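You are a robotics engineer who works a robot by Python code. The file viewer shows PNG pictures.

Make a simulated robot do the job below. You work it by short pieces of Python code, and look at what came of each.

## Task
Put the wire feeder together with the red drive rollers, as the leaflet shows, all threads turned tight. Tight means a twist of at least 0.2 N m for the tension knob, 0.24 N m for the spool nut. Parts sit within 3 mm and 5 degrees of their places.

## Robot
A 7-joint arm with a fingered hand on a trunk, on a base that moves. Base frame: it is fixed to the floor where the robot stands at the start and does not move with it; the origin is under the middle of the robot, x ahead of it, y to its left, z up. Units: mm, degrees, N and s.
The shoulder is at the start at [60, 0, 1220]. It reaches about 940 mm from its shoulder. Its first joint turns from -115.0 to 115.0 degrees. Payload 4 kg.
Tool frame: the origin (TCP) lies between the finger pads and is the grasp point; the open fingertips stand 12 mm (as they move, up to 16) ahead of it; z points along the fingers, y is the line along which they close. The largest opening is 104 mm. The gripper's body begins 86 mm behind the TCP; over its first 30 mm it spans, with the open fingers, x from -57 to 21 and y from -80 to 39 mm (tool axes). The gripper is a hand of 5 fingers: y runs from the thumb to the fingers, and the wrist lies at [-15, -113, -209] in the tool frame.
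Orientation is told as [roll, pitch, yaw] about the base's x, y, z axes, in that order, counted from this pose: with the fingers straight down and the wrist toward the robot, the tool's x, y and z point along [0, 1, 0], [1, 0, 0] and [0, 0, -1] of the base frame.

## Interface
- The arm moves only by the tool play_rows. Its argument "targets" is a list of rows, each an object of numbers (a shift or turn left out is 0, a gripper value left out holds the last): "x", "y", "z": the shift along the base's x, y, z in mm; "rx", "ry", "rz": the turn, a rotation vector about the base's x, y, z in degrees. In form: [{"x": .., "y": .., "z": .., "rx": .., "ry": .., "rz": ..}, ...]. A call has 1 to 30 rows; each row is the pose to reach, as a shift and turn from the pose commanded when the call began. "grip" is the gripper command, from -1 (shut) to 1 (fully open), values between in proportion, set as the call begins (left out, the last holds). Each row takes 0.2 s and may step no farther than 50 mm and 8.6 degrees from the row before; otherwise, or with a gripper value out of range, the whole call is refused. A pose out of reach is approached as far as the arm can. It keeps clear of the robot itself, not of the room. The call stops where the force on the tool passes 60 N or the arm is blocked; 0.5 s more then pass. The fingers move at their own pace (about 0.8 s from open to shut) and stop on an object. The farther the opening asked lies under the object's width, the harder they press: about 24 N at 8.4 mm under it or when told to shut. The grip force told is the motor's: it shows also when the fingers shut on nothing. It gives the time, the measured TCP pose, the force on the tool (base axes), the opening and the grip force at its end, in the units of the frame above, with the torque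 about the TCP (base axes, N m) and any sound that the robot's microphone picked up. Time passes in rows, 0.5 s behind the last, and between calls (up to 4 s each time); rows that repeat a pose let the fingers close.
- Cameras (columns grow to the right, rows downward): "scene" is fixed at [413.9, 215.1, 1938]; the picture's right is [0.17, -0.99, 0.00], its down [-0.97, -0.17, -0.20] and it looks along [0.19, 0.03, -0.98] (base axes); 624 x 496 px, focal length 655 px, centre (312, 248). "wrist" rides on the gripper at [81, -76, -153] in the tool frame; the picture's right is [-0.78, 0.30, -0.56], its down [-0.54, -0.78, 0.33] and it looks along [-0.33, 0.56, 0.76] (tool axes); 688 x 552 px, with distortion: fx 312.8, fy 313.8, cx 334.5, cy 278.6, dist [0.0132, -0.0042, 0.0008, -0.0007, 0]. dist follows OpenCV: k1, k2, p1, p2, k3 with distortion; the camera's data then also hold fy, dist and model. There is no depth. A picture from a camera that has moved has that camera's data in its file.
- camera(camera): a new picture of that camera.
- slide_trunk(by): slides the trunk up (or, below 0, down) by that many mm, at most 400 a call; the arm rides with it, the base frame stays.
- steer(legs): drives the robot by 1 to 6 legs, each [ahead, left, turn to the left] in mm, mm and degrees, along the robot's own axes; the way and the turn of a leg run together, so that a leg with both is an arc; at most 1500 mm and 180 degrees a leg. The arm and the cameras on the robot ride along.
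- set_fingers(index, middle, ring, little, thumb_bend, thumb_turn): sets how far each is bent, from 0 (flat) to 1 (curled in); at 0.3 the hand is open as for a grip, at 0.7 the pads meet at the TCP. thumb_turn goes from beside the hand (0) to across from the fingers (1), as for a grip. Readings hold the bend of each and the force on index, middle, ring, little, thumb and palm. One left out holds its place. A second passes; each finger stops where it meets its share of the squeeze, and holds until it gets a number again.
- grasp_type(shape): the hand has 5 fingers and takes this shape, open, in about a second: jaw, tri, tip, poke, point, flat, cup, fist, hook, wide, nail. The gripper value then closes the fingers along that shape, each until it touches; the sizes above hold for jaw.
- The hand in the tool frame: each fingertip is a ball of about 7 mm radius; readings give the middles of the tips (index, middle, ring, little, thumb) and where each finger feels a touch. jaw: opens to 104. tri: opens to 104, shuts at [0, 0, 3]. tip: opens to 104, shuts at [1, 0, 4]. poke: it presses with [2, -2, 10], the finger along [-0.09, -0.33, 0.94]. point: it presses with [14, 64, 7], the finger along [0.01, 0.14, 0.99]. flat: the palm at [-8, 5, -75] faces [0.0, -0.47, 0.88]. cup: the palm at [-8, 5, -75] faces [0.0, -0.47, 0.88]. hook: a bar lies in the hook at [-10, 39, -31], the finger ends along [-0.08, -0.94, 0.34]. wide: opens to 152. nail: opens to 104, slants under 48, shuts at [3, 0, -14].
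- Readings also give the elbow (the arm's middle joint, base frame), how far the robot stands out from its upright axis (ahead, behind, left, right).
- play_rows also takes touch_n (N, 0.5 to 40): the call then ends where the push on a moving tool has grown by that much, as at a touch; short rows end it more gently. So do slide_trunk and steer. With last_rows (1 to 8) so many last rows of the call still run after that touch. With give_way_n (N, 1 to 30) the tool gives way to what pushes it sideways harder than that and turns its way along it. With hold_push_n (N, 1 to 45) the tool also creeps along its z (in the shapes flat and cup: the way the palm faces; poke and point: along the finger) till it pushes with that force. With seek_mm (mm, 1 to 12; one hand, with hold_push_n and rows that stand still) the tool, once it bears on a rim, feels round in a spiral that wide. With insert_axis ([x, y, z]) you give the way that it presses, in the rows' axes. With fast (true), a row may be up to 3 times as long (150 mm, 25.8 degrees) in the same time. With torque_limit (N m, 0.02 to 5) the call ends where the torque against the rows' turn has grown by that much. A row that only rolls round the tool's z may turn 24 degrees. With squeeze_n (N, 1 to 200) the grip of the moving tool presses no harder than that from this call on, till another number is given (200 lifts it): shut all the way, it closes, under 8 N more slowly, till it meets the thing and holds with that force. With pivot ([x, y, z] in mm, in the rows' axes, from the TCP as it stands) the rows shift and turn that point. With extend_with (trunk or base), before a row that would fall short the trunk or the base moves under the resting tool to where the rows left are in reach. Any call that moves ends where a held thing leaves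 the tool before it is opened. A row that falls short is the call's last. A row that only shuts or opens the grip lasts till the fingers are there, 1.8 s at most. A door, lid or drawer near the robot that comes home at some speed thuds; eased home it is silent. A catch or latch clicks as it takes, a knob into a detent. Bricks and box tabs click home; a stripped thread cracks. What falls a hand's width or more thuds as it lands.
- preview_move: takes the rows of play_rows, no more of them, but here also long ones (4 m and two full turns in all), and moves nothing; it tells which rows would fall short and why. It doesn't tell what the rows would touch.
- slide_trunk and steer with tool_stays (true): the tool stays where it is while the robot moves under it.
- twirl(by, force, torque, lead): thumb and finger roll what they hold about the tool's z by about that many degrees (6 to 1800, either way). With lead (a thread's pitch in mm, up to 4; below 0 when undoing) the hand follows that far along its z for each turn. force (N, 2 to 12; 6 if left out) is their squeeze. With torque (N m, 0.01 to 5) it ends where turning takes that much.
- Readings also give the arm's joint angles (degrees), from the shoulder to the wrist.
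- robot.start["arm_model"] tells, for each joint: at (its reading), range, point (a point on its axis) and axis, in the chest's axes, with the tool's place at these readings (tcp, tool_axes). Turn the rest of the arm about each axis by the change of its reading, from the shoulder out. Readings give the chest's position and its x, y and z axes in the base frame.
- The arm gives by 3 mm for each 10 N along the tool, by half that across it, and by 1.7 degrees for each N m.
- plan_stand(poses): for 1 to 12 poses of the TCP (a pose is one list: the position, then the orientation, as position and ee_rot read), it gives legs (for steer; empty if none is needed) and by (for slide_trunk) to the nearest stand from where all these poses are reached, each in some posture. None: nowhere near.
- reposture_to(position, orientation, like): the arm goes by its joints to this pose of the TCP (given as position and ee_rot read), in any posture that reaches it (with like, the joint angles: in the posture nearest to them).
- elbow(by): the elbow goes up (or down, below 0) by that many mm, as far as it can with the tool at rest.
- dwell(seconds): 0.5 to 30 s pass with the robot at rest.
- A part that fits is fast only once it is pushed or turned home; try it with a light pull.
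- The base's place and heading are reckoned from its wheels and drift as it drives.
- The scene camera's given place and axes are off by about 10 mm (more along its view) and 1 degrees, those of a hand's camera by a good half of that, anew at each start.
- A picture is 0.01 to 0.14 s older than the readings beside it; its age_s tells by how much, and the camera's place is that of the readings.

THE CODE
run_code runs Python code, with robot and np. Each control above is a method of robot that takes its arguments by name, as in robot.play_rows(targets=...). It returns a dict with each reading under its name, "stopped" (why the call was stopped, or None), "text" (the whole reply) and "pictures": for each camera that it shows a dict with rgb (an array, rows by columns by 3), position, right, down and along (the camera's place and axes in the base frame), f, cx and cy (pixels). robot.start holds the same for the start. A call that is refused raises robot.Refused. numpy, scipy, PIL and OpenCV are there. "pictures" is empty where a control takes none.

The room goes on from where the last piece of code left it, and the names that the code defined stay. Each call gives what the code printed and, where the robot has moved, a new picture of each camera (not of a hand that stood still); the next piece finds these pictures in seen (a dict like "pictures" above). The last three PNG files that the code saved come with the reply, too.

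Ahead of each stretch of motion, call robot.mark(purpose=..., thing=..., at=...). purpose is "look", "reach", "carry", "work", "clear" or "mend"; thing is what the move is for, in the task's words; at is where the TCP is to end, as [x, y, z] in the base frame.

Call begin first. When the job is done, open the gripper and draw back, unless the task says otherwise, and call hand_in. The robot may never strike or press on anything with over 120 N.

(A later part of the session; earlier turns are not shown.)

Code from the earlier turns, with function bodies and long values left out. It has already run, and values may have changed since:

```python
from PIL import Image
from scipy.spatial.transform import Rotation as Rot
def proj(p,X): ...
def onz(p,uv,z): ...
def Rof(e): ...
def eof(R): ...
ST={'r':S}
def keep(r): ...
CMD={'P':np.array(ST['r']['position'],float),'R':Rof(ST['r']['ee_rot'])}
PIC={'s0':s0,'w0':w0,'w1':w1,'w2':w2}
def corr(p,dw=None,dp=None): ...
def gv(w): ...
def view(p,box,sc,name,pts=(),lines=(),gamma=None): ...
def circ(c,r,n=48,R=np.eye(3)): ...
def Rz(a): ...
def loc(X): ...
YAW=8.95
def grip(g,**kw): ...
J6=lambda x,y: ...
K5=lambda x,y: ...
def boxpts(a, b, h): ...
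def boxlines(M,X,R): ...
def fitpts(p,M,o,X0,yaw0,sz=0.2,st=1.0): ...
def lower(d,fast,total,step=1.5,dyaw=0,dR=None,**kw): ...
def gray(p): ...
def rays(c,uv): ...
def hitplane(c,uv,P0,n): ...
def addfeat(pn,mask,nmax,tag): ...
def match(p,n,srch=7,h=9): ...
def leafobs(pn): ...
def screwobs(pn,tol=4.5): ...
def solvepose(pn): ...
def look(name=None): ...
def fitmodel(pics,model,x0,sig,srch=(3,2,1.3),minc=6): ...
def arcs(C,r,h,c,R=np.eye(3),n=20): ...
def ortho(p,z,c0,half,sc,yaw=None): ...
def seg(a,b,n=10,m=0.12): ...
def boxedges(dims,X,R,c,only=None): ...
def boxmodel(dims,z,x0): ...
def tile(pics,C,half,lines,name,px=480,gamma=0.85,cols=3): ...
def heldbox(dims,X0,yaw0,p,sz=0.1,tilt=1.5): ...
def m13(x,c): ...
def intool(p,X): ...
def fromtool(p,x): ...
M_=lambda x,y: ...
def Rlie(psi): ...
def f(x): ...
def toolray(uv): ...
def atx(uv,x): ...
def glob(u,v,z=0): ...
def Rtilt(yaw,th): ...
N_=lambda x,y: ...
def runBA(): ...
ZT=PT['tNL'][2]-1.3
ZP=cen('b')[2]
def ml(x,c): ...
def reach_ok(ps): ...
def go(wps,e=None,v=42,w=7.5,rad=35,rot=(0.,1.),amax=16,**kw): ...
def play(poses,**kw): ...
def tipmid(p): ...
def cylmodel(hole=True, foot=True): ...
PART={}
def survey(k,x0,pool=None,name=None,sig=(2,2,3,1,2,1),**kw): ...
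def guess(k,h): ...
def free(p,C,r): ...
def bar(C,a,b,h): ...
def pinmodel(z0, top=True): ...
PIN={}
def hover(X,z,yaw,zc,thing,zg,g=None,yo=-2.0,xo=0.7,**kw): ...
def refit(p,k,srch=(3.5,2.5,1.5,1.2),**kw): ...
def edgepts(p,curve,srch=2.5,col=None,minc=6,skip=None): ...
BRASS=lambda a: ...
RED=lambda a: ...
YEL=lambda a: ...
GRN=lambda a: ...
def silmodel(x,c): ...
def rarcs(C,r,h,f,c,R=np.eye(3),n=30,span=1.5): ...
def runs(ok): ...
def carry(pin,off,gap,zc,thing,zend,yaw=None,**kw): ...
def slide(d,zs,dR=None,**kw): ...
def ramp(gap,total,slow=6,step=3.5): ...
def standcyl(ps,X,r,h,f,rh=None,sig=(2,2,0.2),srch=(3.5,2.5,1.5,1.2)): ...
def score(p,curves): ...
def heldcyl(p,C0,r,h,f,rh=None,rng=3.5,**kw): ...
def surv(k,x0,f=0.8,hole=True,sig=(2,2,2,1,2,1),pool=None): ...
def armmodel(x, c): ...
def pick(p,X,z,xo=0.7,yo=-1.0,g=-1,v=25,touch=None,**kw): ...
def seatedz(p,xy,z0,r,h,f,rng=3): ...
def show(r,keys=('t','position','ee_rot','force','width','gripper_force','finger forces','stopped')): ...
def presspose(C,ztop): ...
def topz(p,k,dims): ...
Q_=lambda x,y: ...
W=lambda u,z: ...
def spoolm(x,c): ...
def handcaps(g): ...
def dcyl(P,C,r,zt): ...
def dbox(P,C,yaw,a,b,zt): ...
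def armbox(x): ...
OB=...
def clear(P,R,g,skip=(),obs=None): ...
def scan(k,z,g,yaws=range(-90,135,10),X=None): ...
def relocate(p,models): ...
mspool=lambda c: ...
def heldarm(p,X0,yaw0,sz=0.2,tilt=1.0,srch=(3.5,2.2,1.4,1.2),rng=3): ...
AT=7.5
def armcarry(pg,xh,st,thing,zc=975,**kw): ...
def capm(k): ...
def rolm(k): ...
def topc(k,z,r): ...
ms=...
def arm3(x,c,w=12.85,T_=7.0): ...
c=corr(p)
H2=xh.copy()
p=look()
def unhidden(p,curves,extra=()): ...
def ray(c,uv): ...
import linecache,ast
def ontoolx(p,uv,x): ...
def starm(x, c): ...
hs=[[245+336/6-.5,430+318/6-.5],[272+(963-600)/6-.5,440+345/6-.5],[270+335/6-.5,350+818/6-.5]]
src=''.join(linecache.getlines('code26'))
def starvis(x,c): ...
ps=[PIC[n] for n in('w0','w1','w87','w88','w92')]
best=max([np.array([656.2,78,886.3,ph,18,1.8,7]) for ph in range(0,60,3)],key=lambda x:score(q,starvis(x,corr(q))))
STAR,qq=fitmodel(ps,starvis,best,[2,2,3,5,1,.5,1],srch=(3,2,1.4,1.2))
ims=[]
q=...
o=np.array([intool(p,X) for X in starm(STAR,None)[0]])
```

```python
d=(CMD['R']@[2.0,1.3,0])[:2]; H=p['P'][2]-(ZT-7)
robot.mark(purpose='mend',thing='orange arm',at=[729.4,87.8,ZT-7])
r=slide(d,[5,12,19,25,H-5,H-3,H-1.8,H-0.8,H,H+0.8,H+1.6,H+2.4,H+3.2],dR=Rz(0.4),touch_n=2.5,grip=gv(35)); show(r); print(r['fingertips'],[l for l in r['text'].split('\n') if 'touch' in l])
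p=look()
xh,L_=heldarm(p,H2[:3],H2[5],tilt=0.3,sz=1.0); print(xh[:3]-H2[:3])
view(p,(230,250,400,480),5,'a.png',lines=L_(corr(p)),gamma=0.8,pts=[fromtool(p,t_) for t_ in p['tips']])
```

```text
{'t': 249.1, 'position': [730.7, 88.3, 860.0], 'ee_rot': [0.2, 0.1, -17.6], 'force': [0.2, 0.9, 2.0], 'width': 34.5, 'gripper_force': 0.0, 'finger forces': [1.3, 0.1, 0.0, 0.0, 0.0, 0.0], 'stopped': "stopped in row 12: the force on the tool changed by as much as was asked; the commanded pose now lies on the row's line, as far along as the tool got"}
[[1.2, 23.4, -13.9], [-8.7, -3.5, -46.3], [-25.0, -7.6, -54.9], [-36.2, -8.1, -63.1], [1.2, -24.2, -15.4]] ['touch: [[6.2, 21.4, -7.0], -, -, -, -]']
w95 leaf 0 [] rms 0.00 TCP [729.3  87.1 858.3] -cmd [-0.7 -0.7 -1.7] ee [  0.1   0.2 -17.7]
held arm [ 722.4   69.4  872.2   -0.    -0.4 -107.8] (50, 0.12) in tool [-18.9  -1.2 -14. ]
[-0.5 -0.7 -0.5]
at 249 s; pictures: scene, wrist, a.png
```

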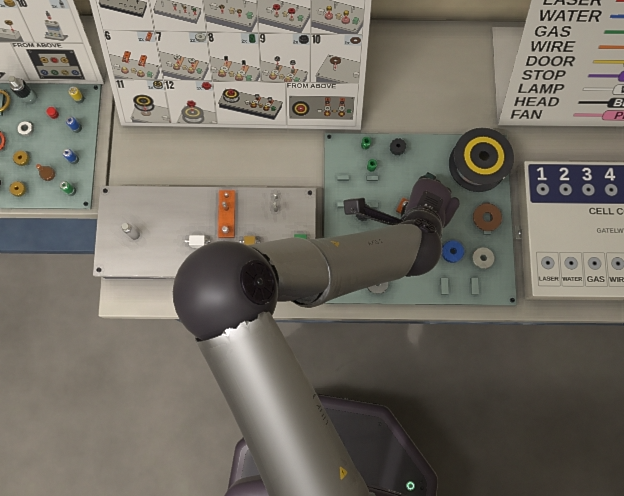

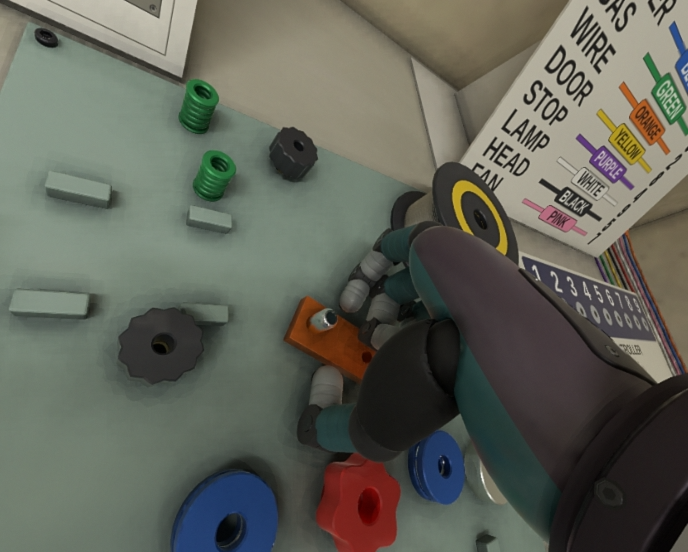

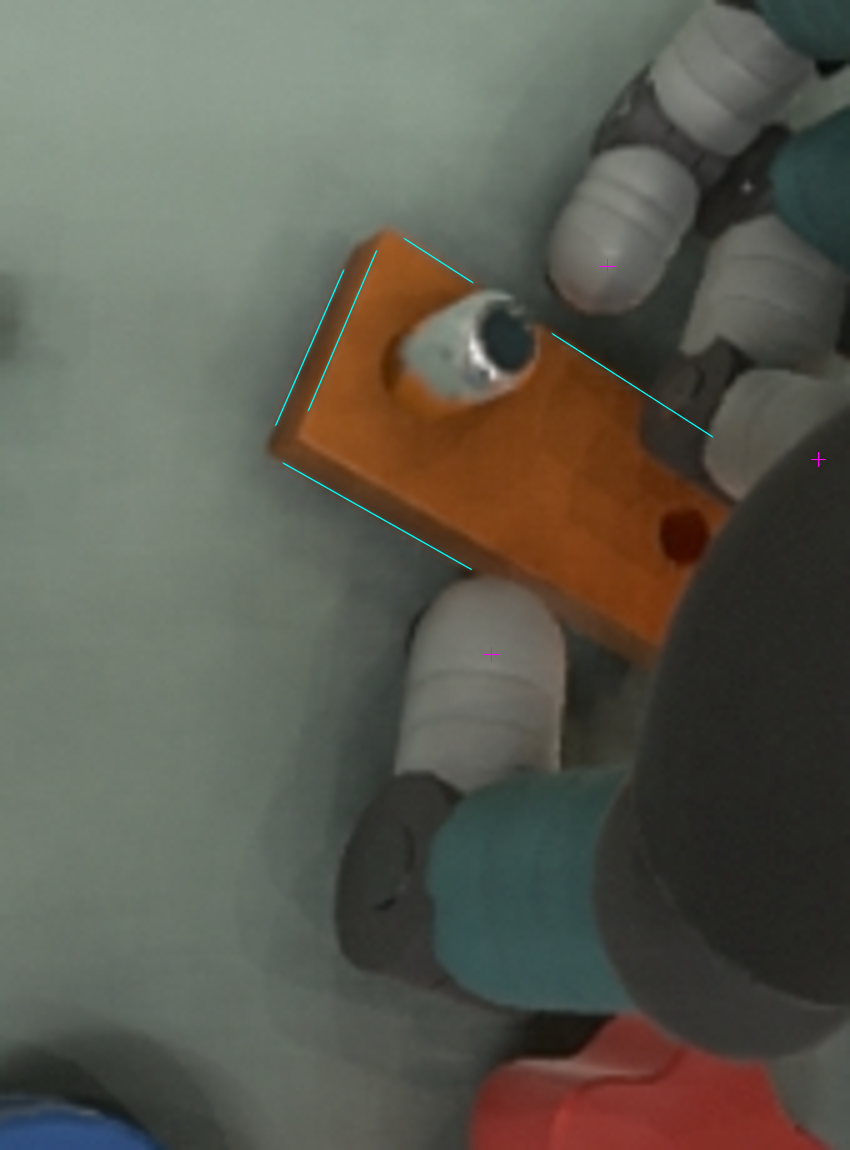

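```python
R1=CMD['R']@Rot.from_euler('x',-1.8,degrees=True).as_matrix(); P1=CMD['P']+CMD['R']@[0,-0.2,1.2]
r=play([(P1,R1),(P1,R1)],hold_push_n=3.5); show(r); print(r['fingertips'],[l for l in r['text'].split('\n') if 'touch' in l])
r=grip(-1,squeeze_n=8,hold_push_n=3); show(r); print(r['fingertips'],[l for l in r['text'].split('\n') if 'touch' in l])
p=look()
xh,L_=heldarm(p,fromtool(p,[-18.9,-0.5,-14]),H2[5],tilt=1,sz=1.0)
view(p,(250,270,400,440),6,'a.png',lines=L_(corr(p)),gamma=0.8,pts=[fromtool(p,t_) for t_ in p['tips']])
```

```text
{'t': 249.9, 'position': [729.7, 87.8, 859.1], 'ee_rot': [0.5, -1.5, -17.6], 'force': [0.0, 0.1, 4.0], 'width': 35.4, 'gripper_force': 0.0, 'finger forces': [1.9, 0.0, 0.0, 0.0, 1.6, 0.0], 'stopped': None}
[[1.5, 23.8, -13.6], [-8.7, -3.5, -46.3], [-25.0, -7.6, -54.9], [-36.2, -8.1, -63.1], [1.2, -24.2, -15.4]] ['touch: [[5.1, 22.7, -5.9], -, -, -, [-0.5, -26.1, -7.0]]']
{'t': 250.7, 'position': [729.9, 87.6, 858.8], 'ee_rot': [0.3, -1.6, -17.7], 'force': [0.7, -0.6, 2.6], 'width': 24.1, 'gripper_force': 7.1, 'finger forces': [2.1, 0.0, 0.1, 0.1, 1.6, 0.0], 'stopped': None}
[[2.9, 18.9, -14.4], [-8.7, -3.5, -46.3], [-25.0, -7.6, -54.9], [-36.2, -8.1, -63.1], [2.0, -20.4, -14.9]] ['touch: [[4.9, 13.0, -9.0], -, -, -, [1.0, -19.2, -11.1]]']
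w96 leaf 0 [] rms 0.00 TCP [730.7  86.5 858.4] -cmd [ 0.8 -1.1 -0.4] ee [  0.5  -1.6 -17.6]
held arm [ 724.2   68.2  872.4    0.2   -0.5 -107.7] (42, 0.05) in tool [-19.4  -0.2 -14.2]
at 251 s; pictures: scene, wrist, a.png
```

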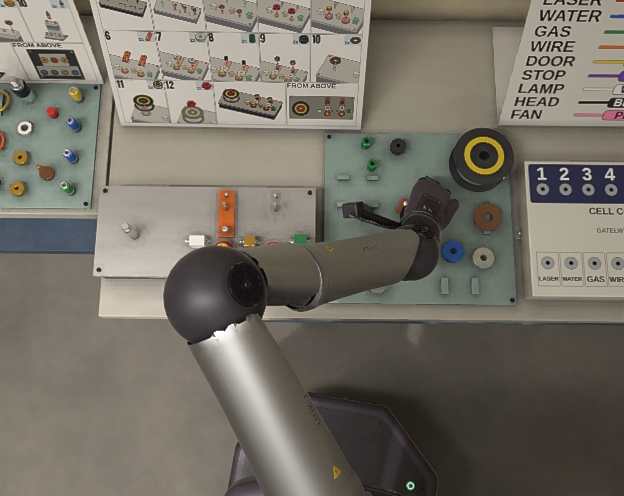

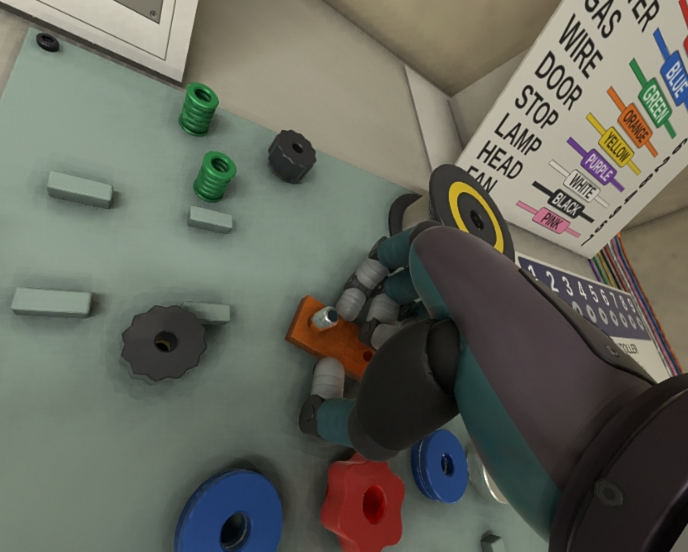

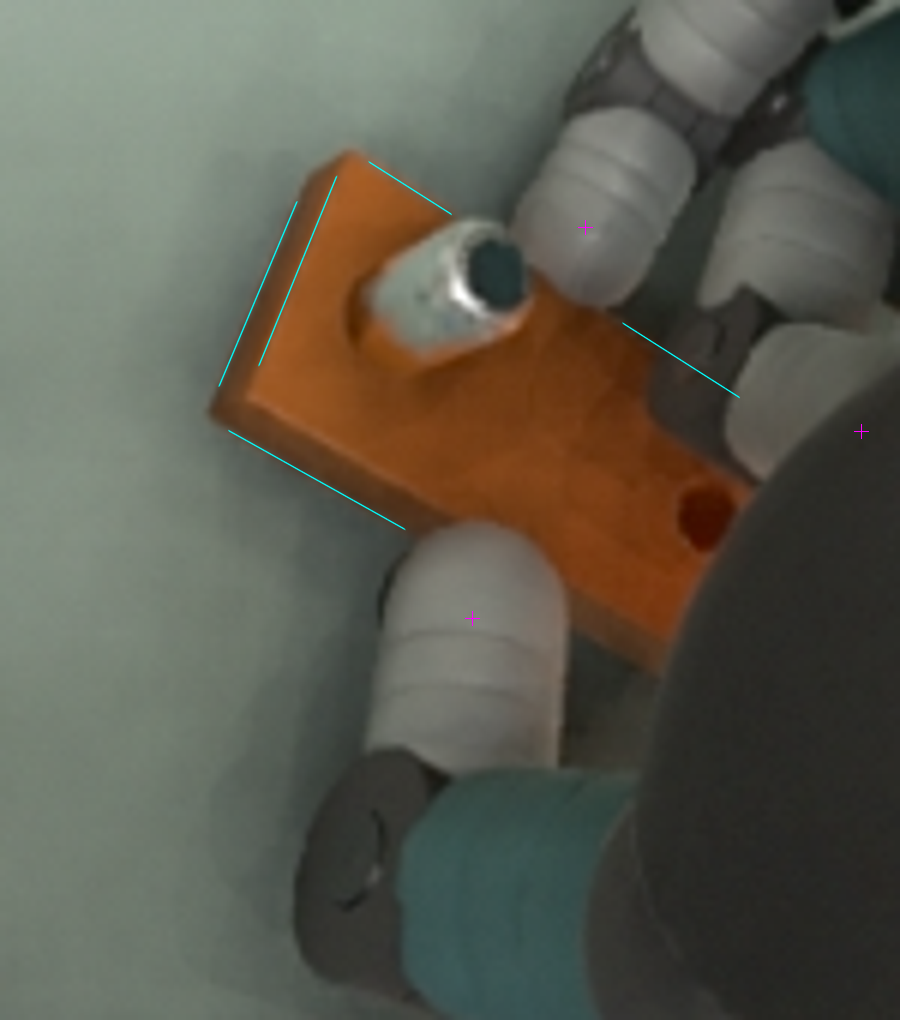

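```python
r=slide([0,0],[0,-2,-6,-12]); show(r); print(r['fingertips'],[l for l in r['text'].split('\n') if 'touch' in l])
pg=look()
xh,L_=heldarm(pg,fromtool(pg,[-19.4,-0.2,-14.2]),H2[5],tilt=3,sz=1.0)
view(pg,(250,270,400,440),6,'a.png',lines=L_(corr(pg)),gamma=0.8,pts=[fromtool(pg,t_) for t_ in pg['tips']])
```

```text
{'t': 252.0, 'position': [728.7, 88.3, 869.7], 'ee_rot': [0.3, -1.6, -17.7], 'force': [0.8, -0.5, -0.8], 'width': 20.6, 'gripper_force': 8.2, 'finger forces': [7.9, 0.0, 0.0, 0.0, 7.8, 0.0], 'stopped': None}
[[2.0, 17.6, -12.1], [-8.7, -2.8, -57.8], [-25.2, -4.7, -64.1], [-37.3, -6.4, -70.2], [2.1, -19.1, -14.6]] ['touch: [[0.6, 12.2, -11.4], -, -, -, [-0.2, -12.7, -11.3]]']
w97 leaf 0 [] rms 0.00 TCP [729.1  87.1 869.6] -cmd [-0.8 -0.5 -1.2] ee [  0.4  -1.5 -17.5]
held arm [ 723.3   68.7  883.7   -0.5   -0.9 -108. ] (42, 0.07) in tool [-19.2   0.3 -14.2]
at 252 s; pictures: scene, wrist, a.png
```

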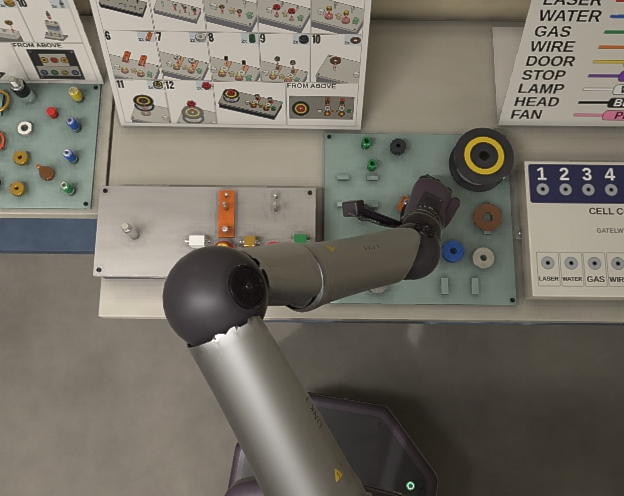

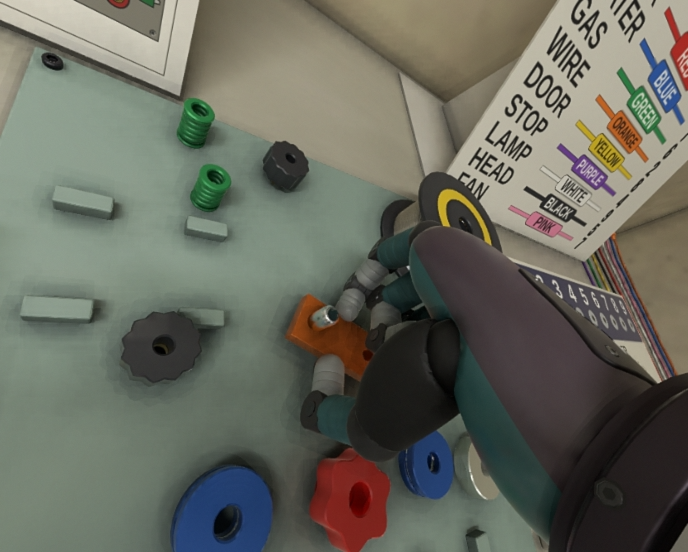

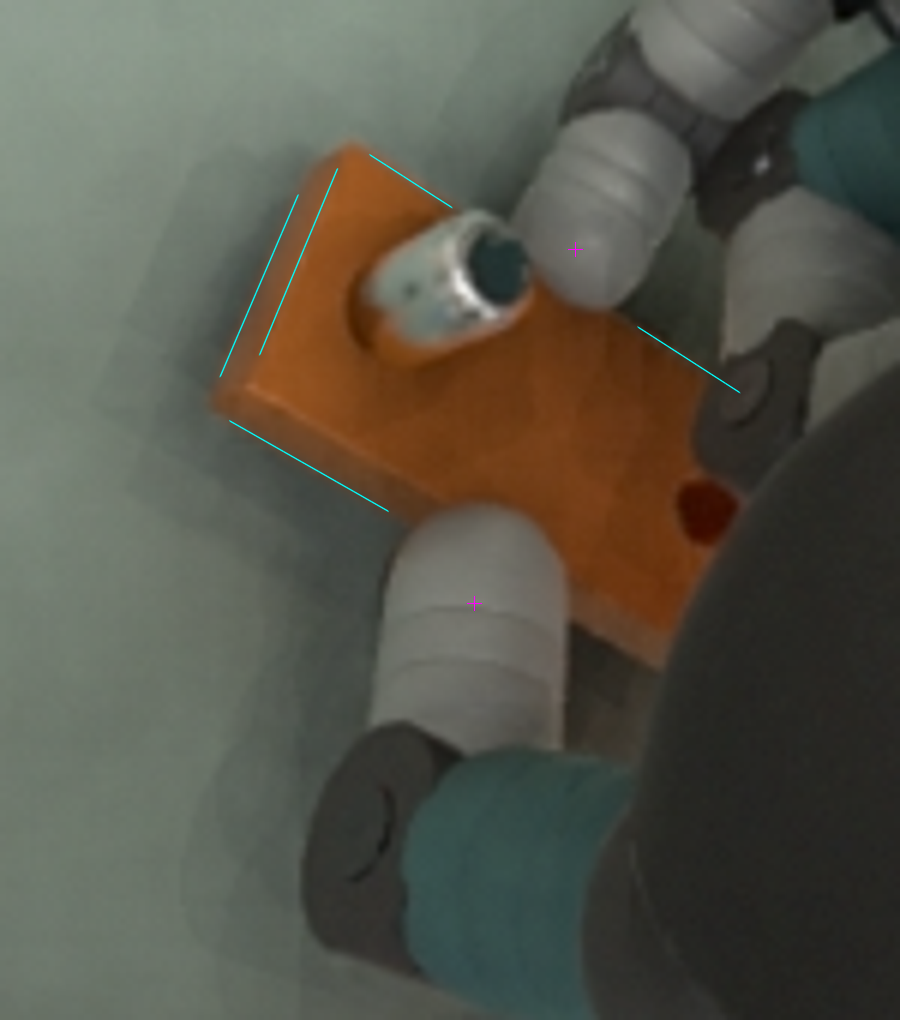

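```python
def heldarm2(p,X0,yaw0,sz=0.2,tilt=1.5,rng=2.4):
    def full(x):
        R=Rz(x[5])@Rot.from_euler('xy',x[3:5],degrees=True).as_matrix(); T=lambda a,b,z=0:x[:3]+R@[a+22,b,z]; w=12.85
        return [seg(T(-69.4,w),T(-69.4,-w),10),seg(T(-68,w),T(-58,w),6,0.03),seg(T(-68,-w,-AT),T(-49,-w,-AT),10,0.03),seg(T(-31,-w,-AT),T(-19,-w,-AT),8,0.03),seg(T(-69.4,w,-AT),T(-69.4,-w,-AT),10),circ(T(-22,0),3.55,20,R),seg(T(-36,w),T(-31,w),5,0.03)]
    m=lambda x,c:full(x); x0=np.r_[X0,0,0,yaw0]; c=corr(p)
    cand=[x0+np.r_[Rz(yaw0)@[a,b,0],0,0,g] for a in np.arange(-1.5,1.6,.75) for b in np.arange(-rng,rng+.1,.6) for g in(-2,-1,0,1,2)]
    x0=max(cand,key=lambda x:score(p,m(x,c)))
    x,q=fitmodel([p],m,x0,[2,2,sz,tilt,tilt,2],srch=(1.8,1.4,1.2),minc=5); print('held arm',x,q,'in tool',intool(p,x)); return x,(lambda c:m(x,c))
xh,L_=heldarm2(pg,xh[:3],xh[5]); off2=intool(pg,xh)
OFF=np.array([1.0,-1.0,-1.3])
R1=Rz(YAW-xh[5])@CMD['R']; t=PIN['st2'][:3]+[0,0,AT+4]-Rz(YAW-xh[5])@pg['R']@off2-OFF; print(t,eof(R1))
robot.mark(purpose='carry',thing='orange arm',at=[float(t[0]),float(t[1]),ZP+4])
r=go([np.r_[CMD['P'][:2],964],[t[0],t[1],964],t],R1,rad=25,v=32,amax=10,rot=(0.2,0.85)); show(r); print(r['fingertips'],r['joint angles'])
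p=look()
xh2,L_=heldarm2(p,fromtool(p,off2),YAW); print('to stud',PIN['st2'][:3]-xh2[:3])
view(p,(0,150,420,552),2.5,'b.png',lines=[cv for m in ms for cv in m(corr(p))],gamma=0.8)
view(p,(250,270,400,440),6,'a.png',lines=L_(corr(p))+pinmodel(ZP)(PIN['st2'],corr(p)),gamma=0.8)
```

```text
held arm [ 723.    68.9  883.7   -0.    -0.5 -108.3] (62, 0.14) in tool [-19.1  -0.1 -14.2]
[662.4 314.1 947.3] [ 0.3 -1.6 99.6]
{'t': 257.3, 'position': [662.5, 314.0, 946.3], 'ee_rot': [0.3, -1.9, 99.9], 'force': [-0.1, -0.2, -1.3], 'width': 20.3, 'gripper_force': 7.8, 'finger forces': [7.7, 0.1, 0.1, 0.0, 7.8, 0.1], 'stopped': None}
[[2.0, 17.6, -12.1], [-8.3, -3.4, -58.9], [-24.8, -4.9, -64.1], [-37.3, -6.4, -70.2], [2.1, -19.1, -14.6]] [-37.5, 63.5, -43.0, 88.2, -95.5, -77.4, 40.3]
w98 leaf 1 ['pNR', 'pFR', 'pNL'] rms 0.17 TCP [662.3 313.8 946.3] -cmd [-0.1 -0.3 -1. ] ee [ 0.3 -1.8 99.9]
held arm [681.3 316.8 960.4  -0.7  -0.5   9. ] (66, 0.07) in tool [-19.2   0.1 -14.2]
to stud [  1.1  -0.9 -11.8]
at 257 s; pictures: scene, wrist, b.png, a.png
```

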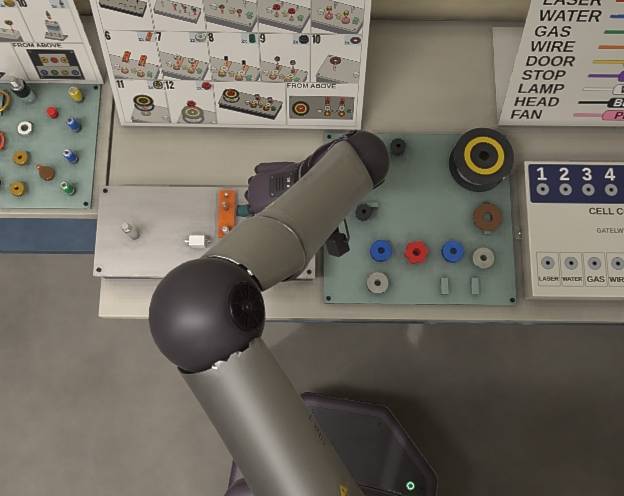

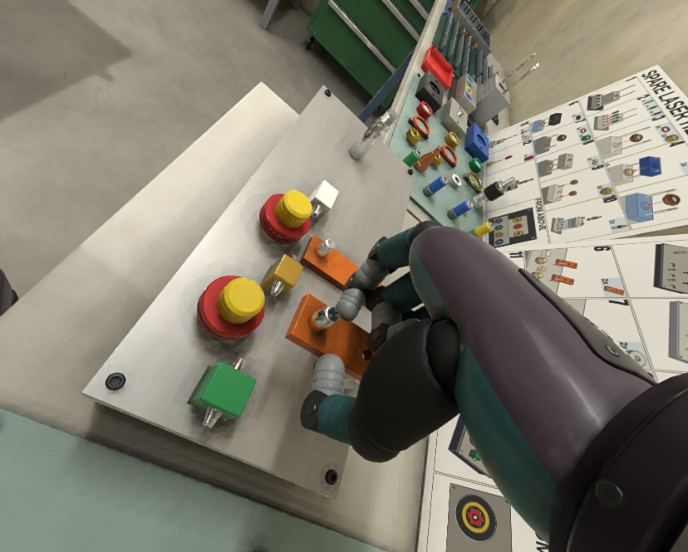

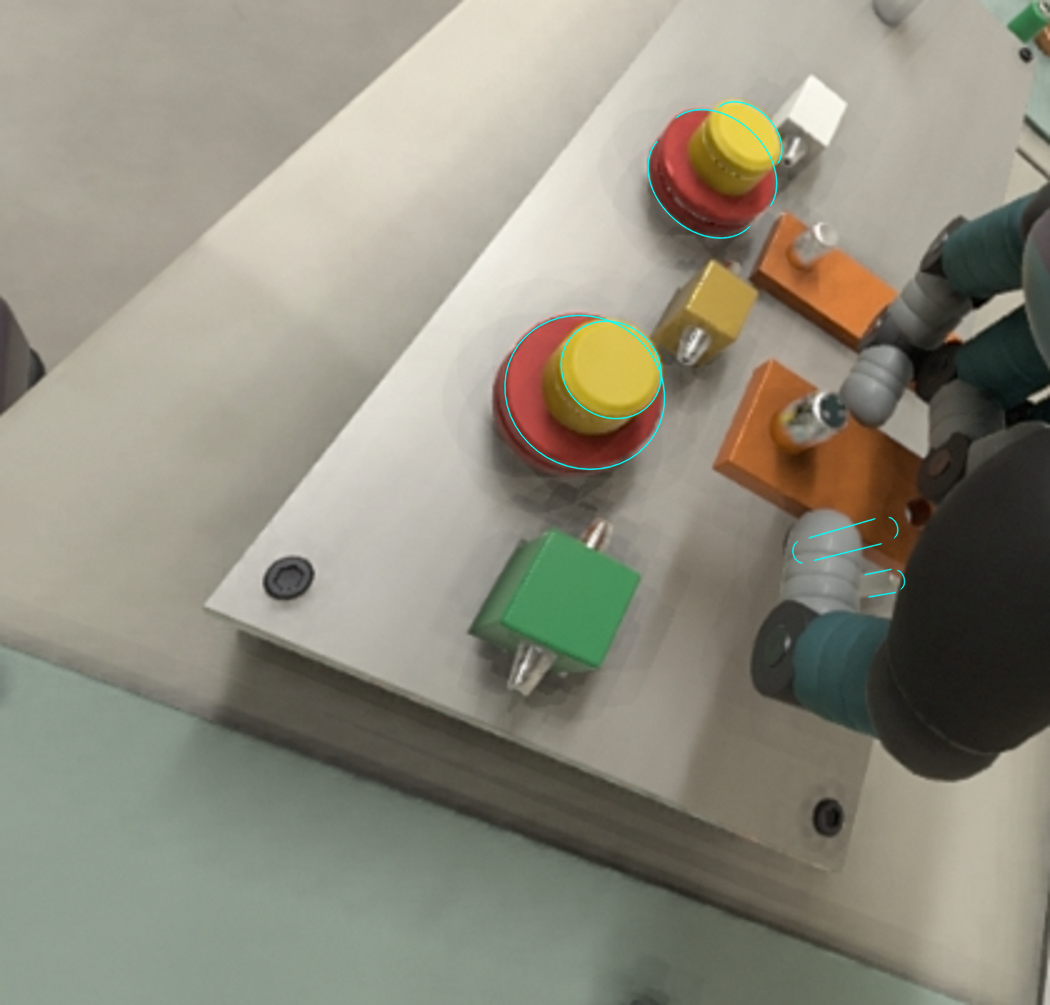

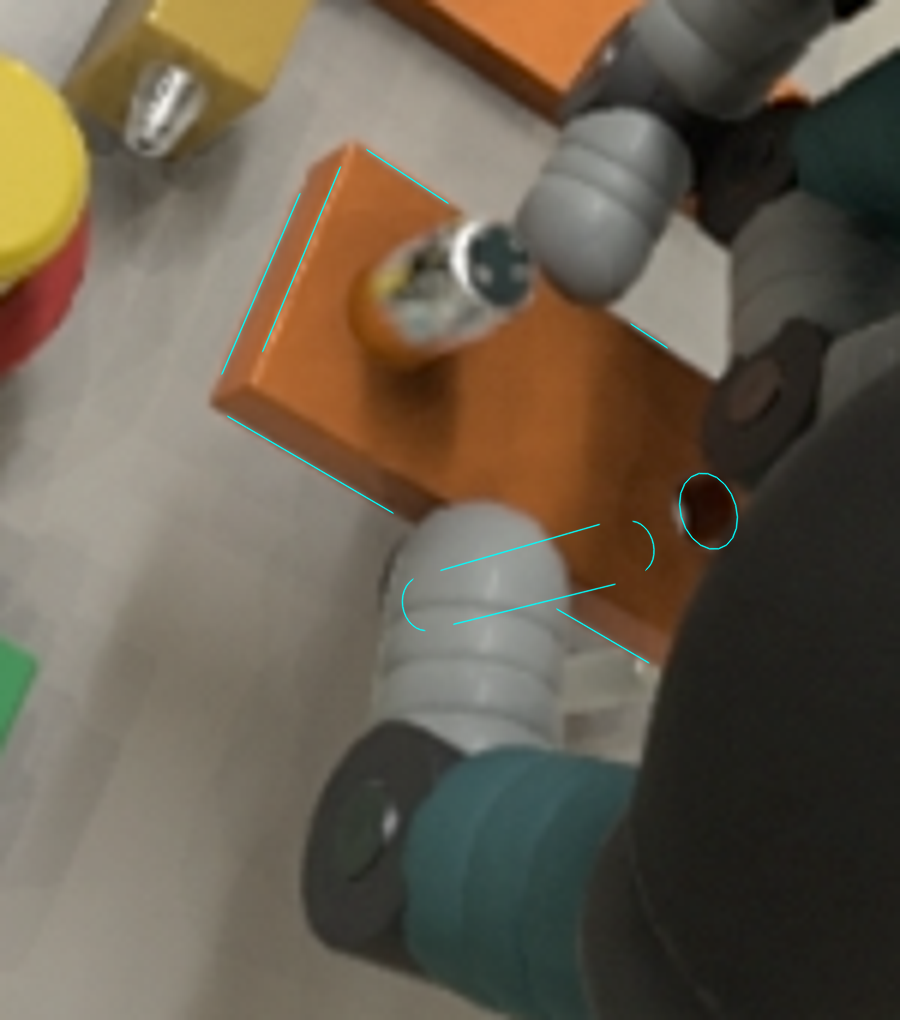

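```python
r=slide([1.1,-0.9],[0.8,2,3.3,4.6,6,7.5,9.5,13,18,22.5,25.5,27,28.5,30,31.5,33,35,37,39,40.5],touch_n=3); show(r); print(r['fingertips'],[l for l in r['text'].split('\n') if 'touch' in l])
p=look()
xh3,L_=heldarm2(p,fromtool(p,[-19.2,0.1,-14.2]),YAW,sz=0.6); print('to stud',PIN['st2'][:3]-xh3[:3],xh3[2]-ZP)
view(p,(250,270,400,440),6,'a.png',lines=L_(corr(p))+pinmodel(ZP)(PIN['st2'],corr(p)),gamma=0.7)
```

```text
{'t': 261.6, 'position': [662.0, 312.2, 912.5], 'ee_rot': [0.3, -1.9, 99.9], 'force': [-0.3, 0.4, -0.5], 'width': 20.3, 'gripper_force': 8.4, 'finger forces': [7.9, 0.3, 0.0, 0.0, 7.9, 0.0], 'stopped': "stopped in row 19: the force on the tool changed by as much as was asked; the commanded pose now lies on the row's line, as far along as the tool got"}
[[2.0, 17.6, -12.1], [-8.3, -3.4, -58.9], [-25.9, -4.7, -65.8], [-37.3, -6.4, -70.2], [1.1, -18.6, -14.8]] ['touch: [[0.4, 13.3, -11.1], [-16.1, 1.4, -36.9], -, -, [0.1, -12.4, -10.6]]']
w99 leaf 3 ['pNR', 'pFR'] rms 0.33 TCP [663.4 312.1 912.2] -cmd [-0.1 -1.1 -0.3] ee [ 0.3 -1.9 99.9]
held arm [682.8 316.  925.5   0.8  -0.6  11. ] (65, 0.11) in tool [-19.8   1.  -13.4]
to stud [-0.4 -0.1 23.1] 16.145316046180255
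at 262 s; pictures: scene, wrist, a.png
```

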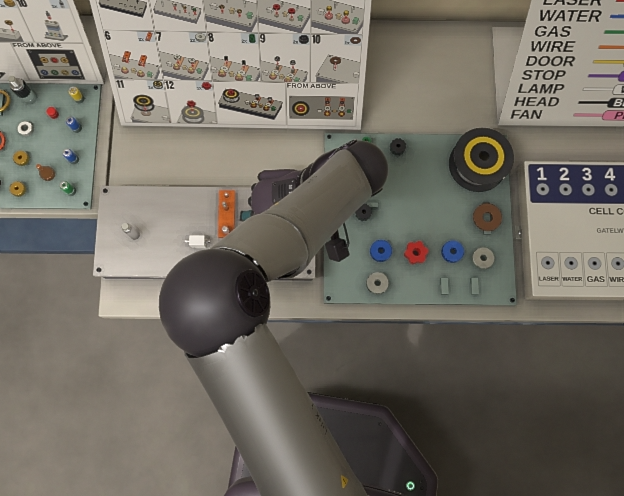

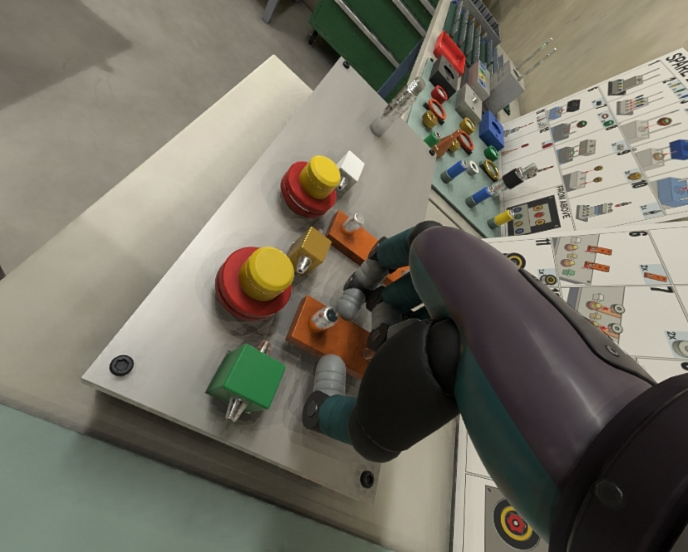

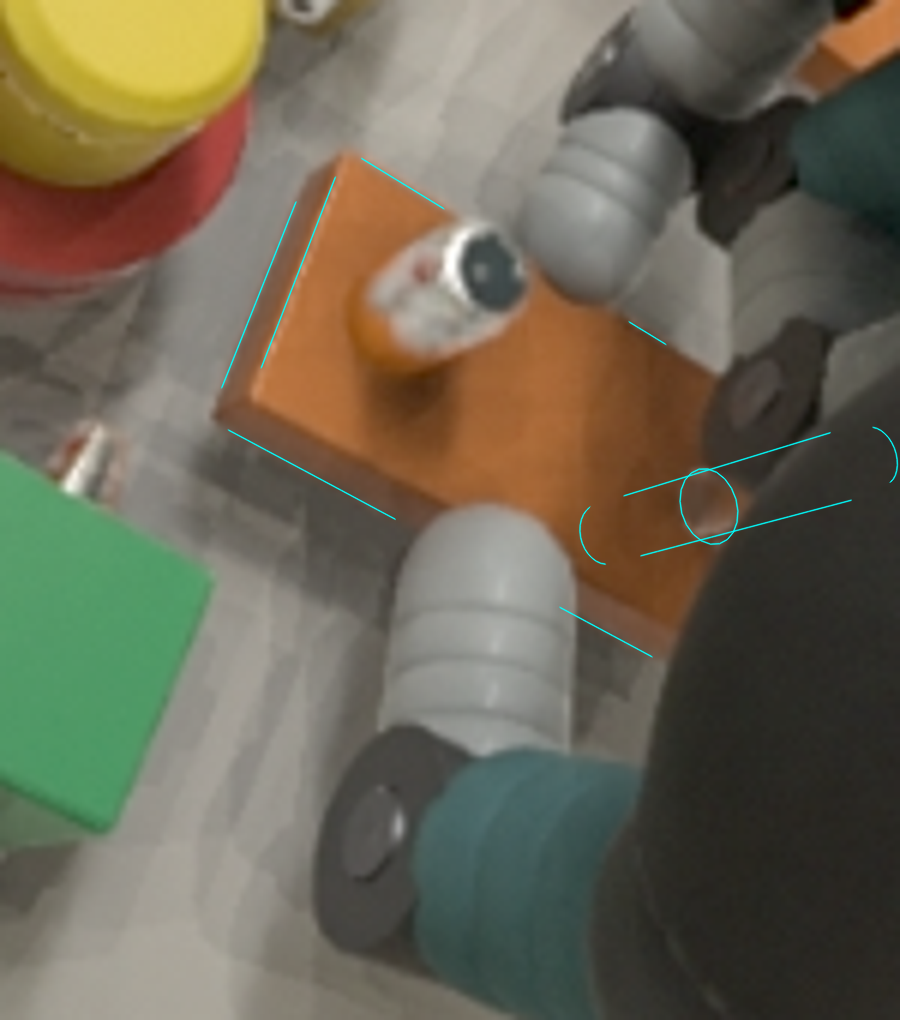

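```python
robot.mark(purpose='clear',thing='orange arm',at=[662,312,965])
P0=CMD['P'].copy(); R0_=CMD['R']; R1=Rof([0,0,97])
ps=[(P0+[0,0,z],R0_) for z in(0,0.3,3,10,22,36)]+[(P0+[0,0,48],R1),(P0+[0,0,56],R1)]
r=play(ps,grip=gv(36)); show(r)
p=look(); relocate(p,[capm('sh1'),capm('sh2'),rolm('sh1'),rolm('sh2')])
def armon(p,st,z0=7.0):
    def full(x):
        R=Rz(x[5])@Rot.from_euler('xy',x[3:5],degrees=True).as_matrix(); T=lambda a,b,z=0:x[:3]+R@[a+22,b,z]; w=12.85
        return [seg(T(-69.4,w),T(-69.4,-w),10),seg(T(9,w),T(-69.4,w),40,0.03),seg(T(9,-w,-AT),T(-69.4,-w,-AT),40,0.03),seg(T(-69.4,w,-AT),T(-69.4,-w,-AT),10)]
    return full(np.r_[PIN[st][:2],ZP+z0,0,0,YAW])
view(p,(190,220,400,440),5,'a.png',lines=armon(p,'st1')+armon(p,'st2'),gamma=0.8)
OB.pop('arm2',None)
scan('grey1',ZT+12.3,30,range(0,135,15)); scan('grey2',ZT+12.3,30,range(0,165,15))
```

```text
{'t': 264.3, 'position': [662.5, 312.9, 969.4], 'ee_rot': [0.1, -0.3, 97.1], 'force': [-0.1, 1.0, -0.8], 'width': 36.5, 'gripper_force': 0.1, 'finger forces': [0.0, 0.0, 0.0, 0.0, 0.1, 0.0], 'stopped': None}
w100 leaf 1 ['pNR', 'pFR', 'pFL', 'pNL'] rms 0.18 TCP [662.8 312.7 967.9] -cmd [-0.7 -0.5 -0.6] ee [ 0.2 -0.3 97.1]
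relocated by [ 0.1 -0.3 -0.2] (157, 0.18) TCP [662.9 312.4 967.7]
grey1 [(0, -2.0, 'blue1', 'index'), (15, 0.1, 'blue1', 'index'), (30, 6.0, 'blue1', 'index'), (45, 13.8, 'blue1', 'index'), (60, 21.9, 'blue1', 'index'), (75, 26.3, 'blue1', 'ring'), (90, 29.4, 'blue1', 'ring'), (105, 25.0, 'star', 'thumb'), (120, 18.6, 'star', 'thumb')]
grey2 [(0, 6.2, 'disc', 'index'), (15, 8.6, 'disc', 'index'), (30, 14.3, 'disc', 'index'), (45, 7.9, 'blue2', 'index'), (60, 0.3, 'blue2', 'index'), (75, -4.4, 'blue2', 'index'), (90, -5.3, 'blue2', 'index'), (105, -1.2, 'blue2', 'index'), (120, 5.8, 'blue2', 'index'), (135, 13.9, 'blue2', 'index'), (150, 13.8, 'disc', 'thumb')]
at 264 s; pictures: scene, wrist, a.png
```

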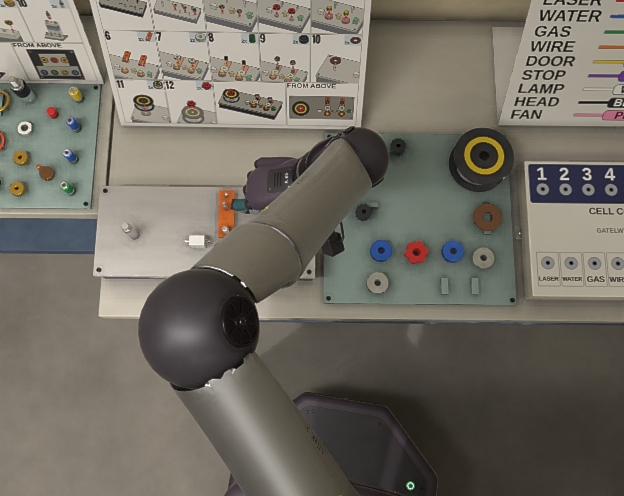

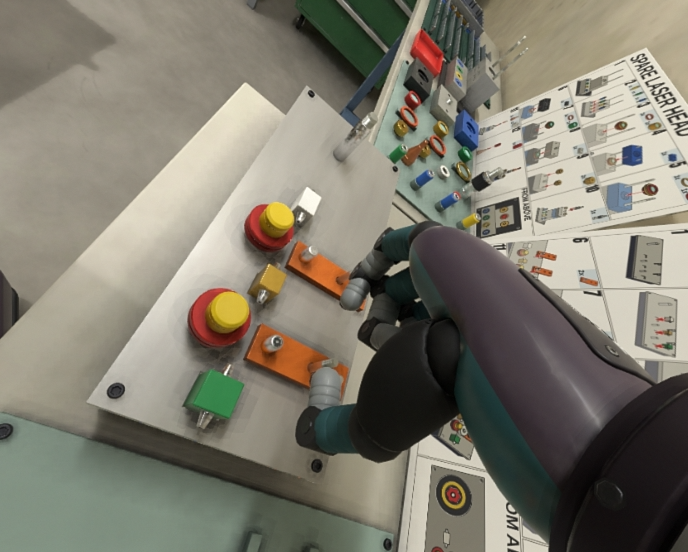

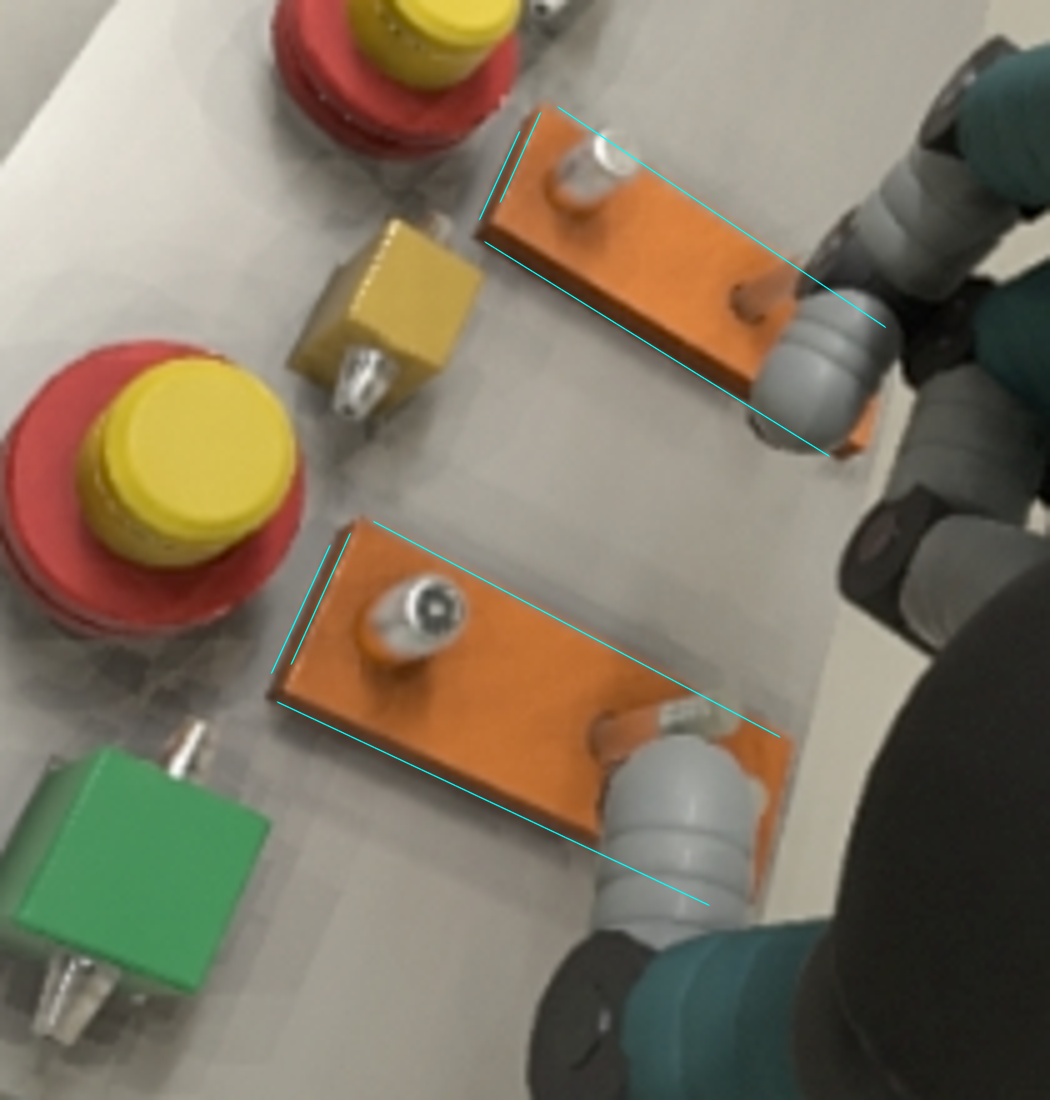

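```python
for k,v,pn in(('ap1',39.8,['w86','w98','w99','w100']),('ap2',-39.8,['w100'])):
    x0=np.r_[glob(18.5,v,ZP+22.5)[:2],ZP+22.5,4.9]
    x,q=fitmodel([PIC[n] for n in pn],pinmodel(ZP+7),x0,[1.5,1.5,1.5,0.1],srch=(2.5,1.6,1.2)); PIN[k]=x; print(k,x,q,loc(x),x[2]-ZP)
c=corr(p)
view(p,(230,230,350,380),7,'a.png',lines=pinmodel(ZP+7)(PIN['ap1'],c)+pinmodel(ZP+7)(PIN['ap2'],c),gamma=0.8)
print(PART['grey1'],PART['grey2'])
r=keep(robot.grasp_type(shape='tip'))
OFF=np.array([0,-0.5,-0.5])
p=hover(PART['grey1'],ZT+42,90,972,'grey pressure roller',ZT+12.5,g=gv(48))
X,L_=standcyl([p],PART['grey1'],17.7,12,0.8,5.5)
view(p,(230,260,400,420),6,'b.png',lines=L_(corr(p)),gamma=0.8)
```

```text
Traceback (most recent call last):
  File "code119", line 3, in <module>
    x,q=fitmodel([PIC[n] for n in pn],pinmodel(ZP+7),x0,[1.5,1.5,1.5,0.1],srch=(2.5,1.6,1.2)); PIN[k]=x; print(k,x,q,loc(x),x[2]-ZP)
                                                                                                                     ~~~^^^
  File "code17", line 11, in loc
    def loc(X): return Rz(-YAW)@(np.array(X)-cen('b'))
                                 ~~~~~~~~~~~^~~~~~~~~
ValueError: operands could not be broadcast together with shapes (4,) (3,)
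at 264 s; pictures: none, as the robot has not moved
```

```python
for k,v,pn in(('ap1',39.8,['w86','w98','w99','w100']),('ap2',-39.8,['w100'])):
    x0=np.r_[glob(18.5,v,ZP+22.5)[:2],ZP+22.5,4.9]
    x,q=fitmodel([PIC[n] for n in pn],pinmodel(ZP+7),x0,[1.5,1.5,1.5,0.1],srch=(2.5,1.6,1.2)); PIN[k]=x; print(k,x,q,loc(x[:3]),x[2]-ZP)
c=corr(p)
view(p,(230,230,350,380),7,'a.png',lines=pinmodel(ZP+7)(PIN['ap1'],c)+pinmodel(ZP+7)(PIN['ap2'],c),gamma=0.8)
print(PART['grey1'],PART['grey2'])
robot.mark(purpose='reach',thing='grey pressure roller',at=[596.5,133,ZT+12.5])
r=keep(robot.grasp_type(shape='tip'))
OFF=np.array([0,-0.5,-0.5])
p=hover(PART['grey1'],ZT+42,90,972,'grey pressure roller',ZT+12.5,g=gv(48))
X,L_=standcyl([p],PART['grey1'],17.7,12,0.8,5.5)
view(p,(230,260,400,420),6,'b.png',lines=L_(corr(p)),gamma=0.8)
```

```text
ap1 [632.9 388.1 932.3   4.7] (165, 0.27) [17.9 39.1 22.9] 22.889017141642057
ap2 [645.7 309.8 929.2   4.8] (43, 0.11) [ 18.4 -40.2  19.8] 19.805890864973435
[596.5 133.  878.5  17.6  12.3   5.8] [666.1 -34.5 877.9  17.9  11.4   5.2]
{'t': 267.6, 'position': [596.5, 135.4, 908.7], 'ee_rot': [-0.2, 0.1, 90.4], 'force': [-0.1, 0.0, 0.3], 'width': 47.4, 'gripper_force': 0.1, 'finger forces': [0.0, 0.0, 0.0, 0.1, 0.0, 0.0], 'stopped': None}
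q [-21.9, 64.5, -45.8, 104.3, -95.6, -78.6, 18.8] [498.6, 238.6, 1370.7]
w101 leaf 15 ['pNR', 'pFL', 'tNL'] rms 0.16 TCP [597.7 135.9 909.4] -cmd [0.5 0.5 0.6] ee [-0.1  0.1 90.2]
standing [596.1 133.1 878.5] (80, 0.13) moved [-0.4  0.2 -0. ]
at 268 s; pictures: scene, wrist, a.png, b.png
```

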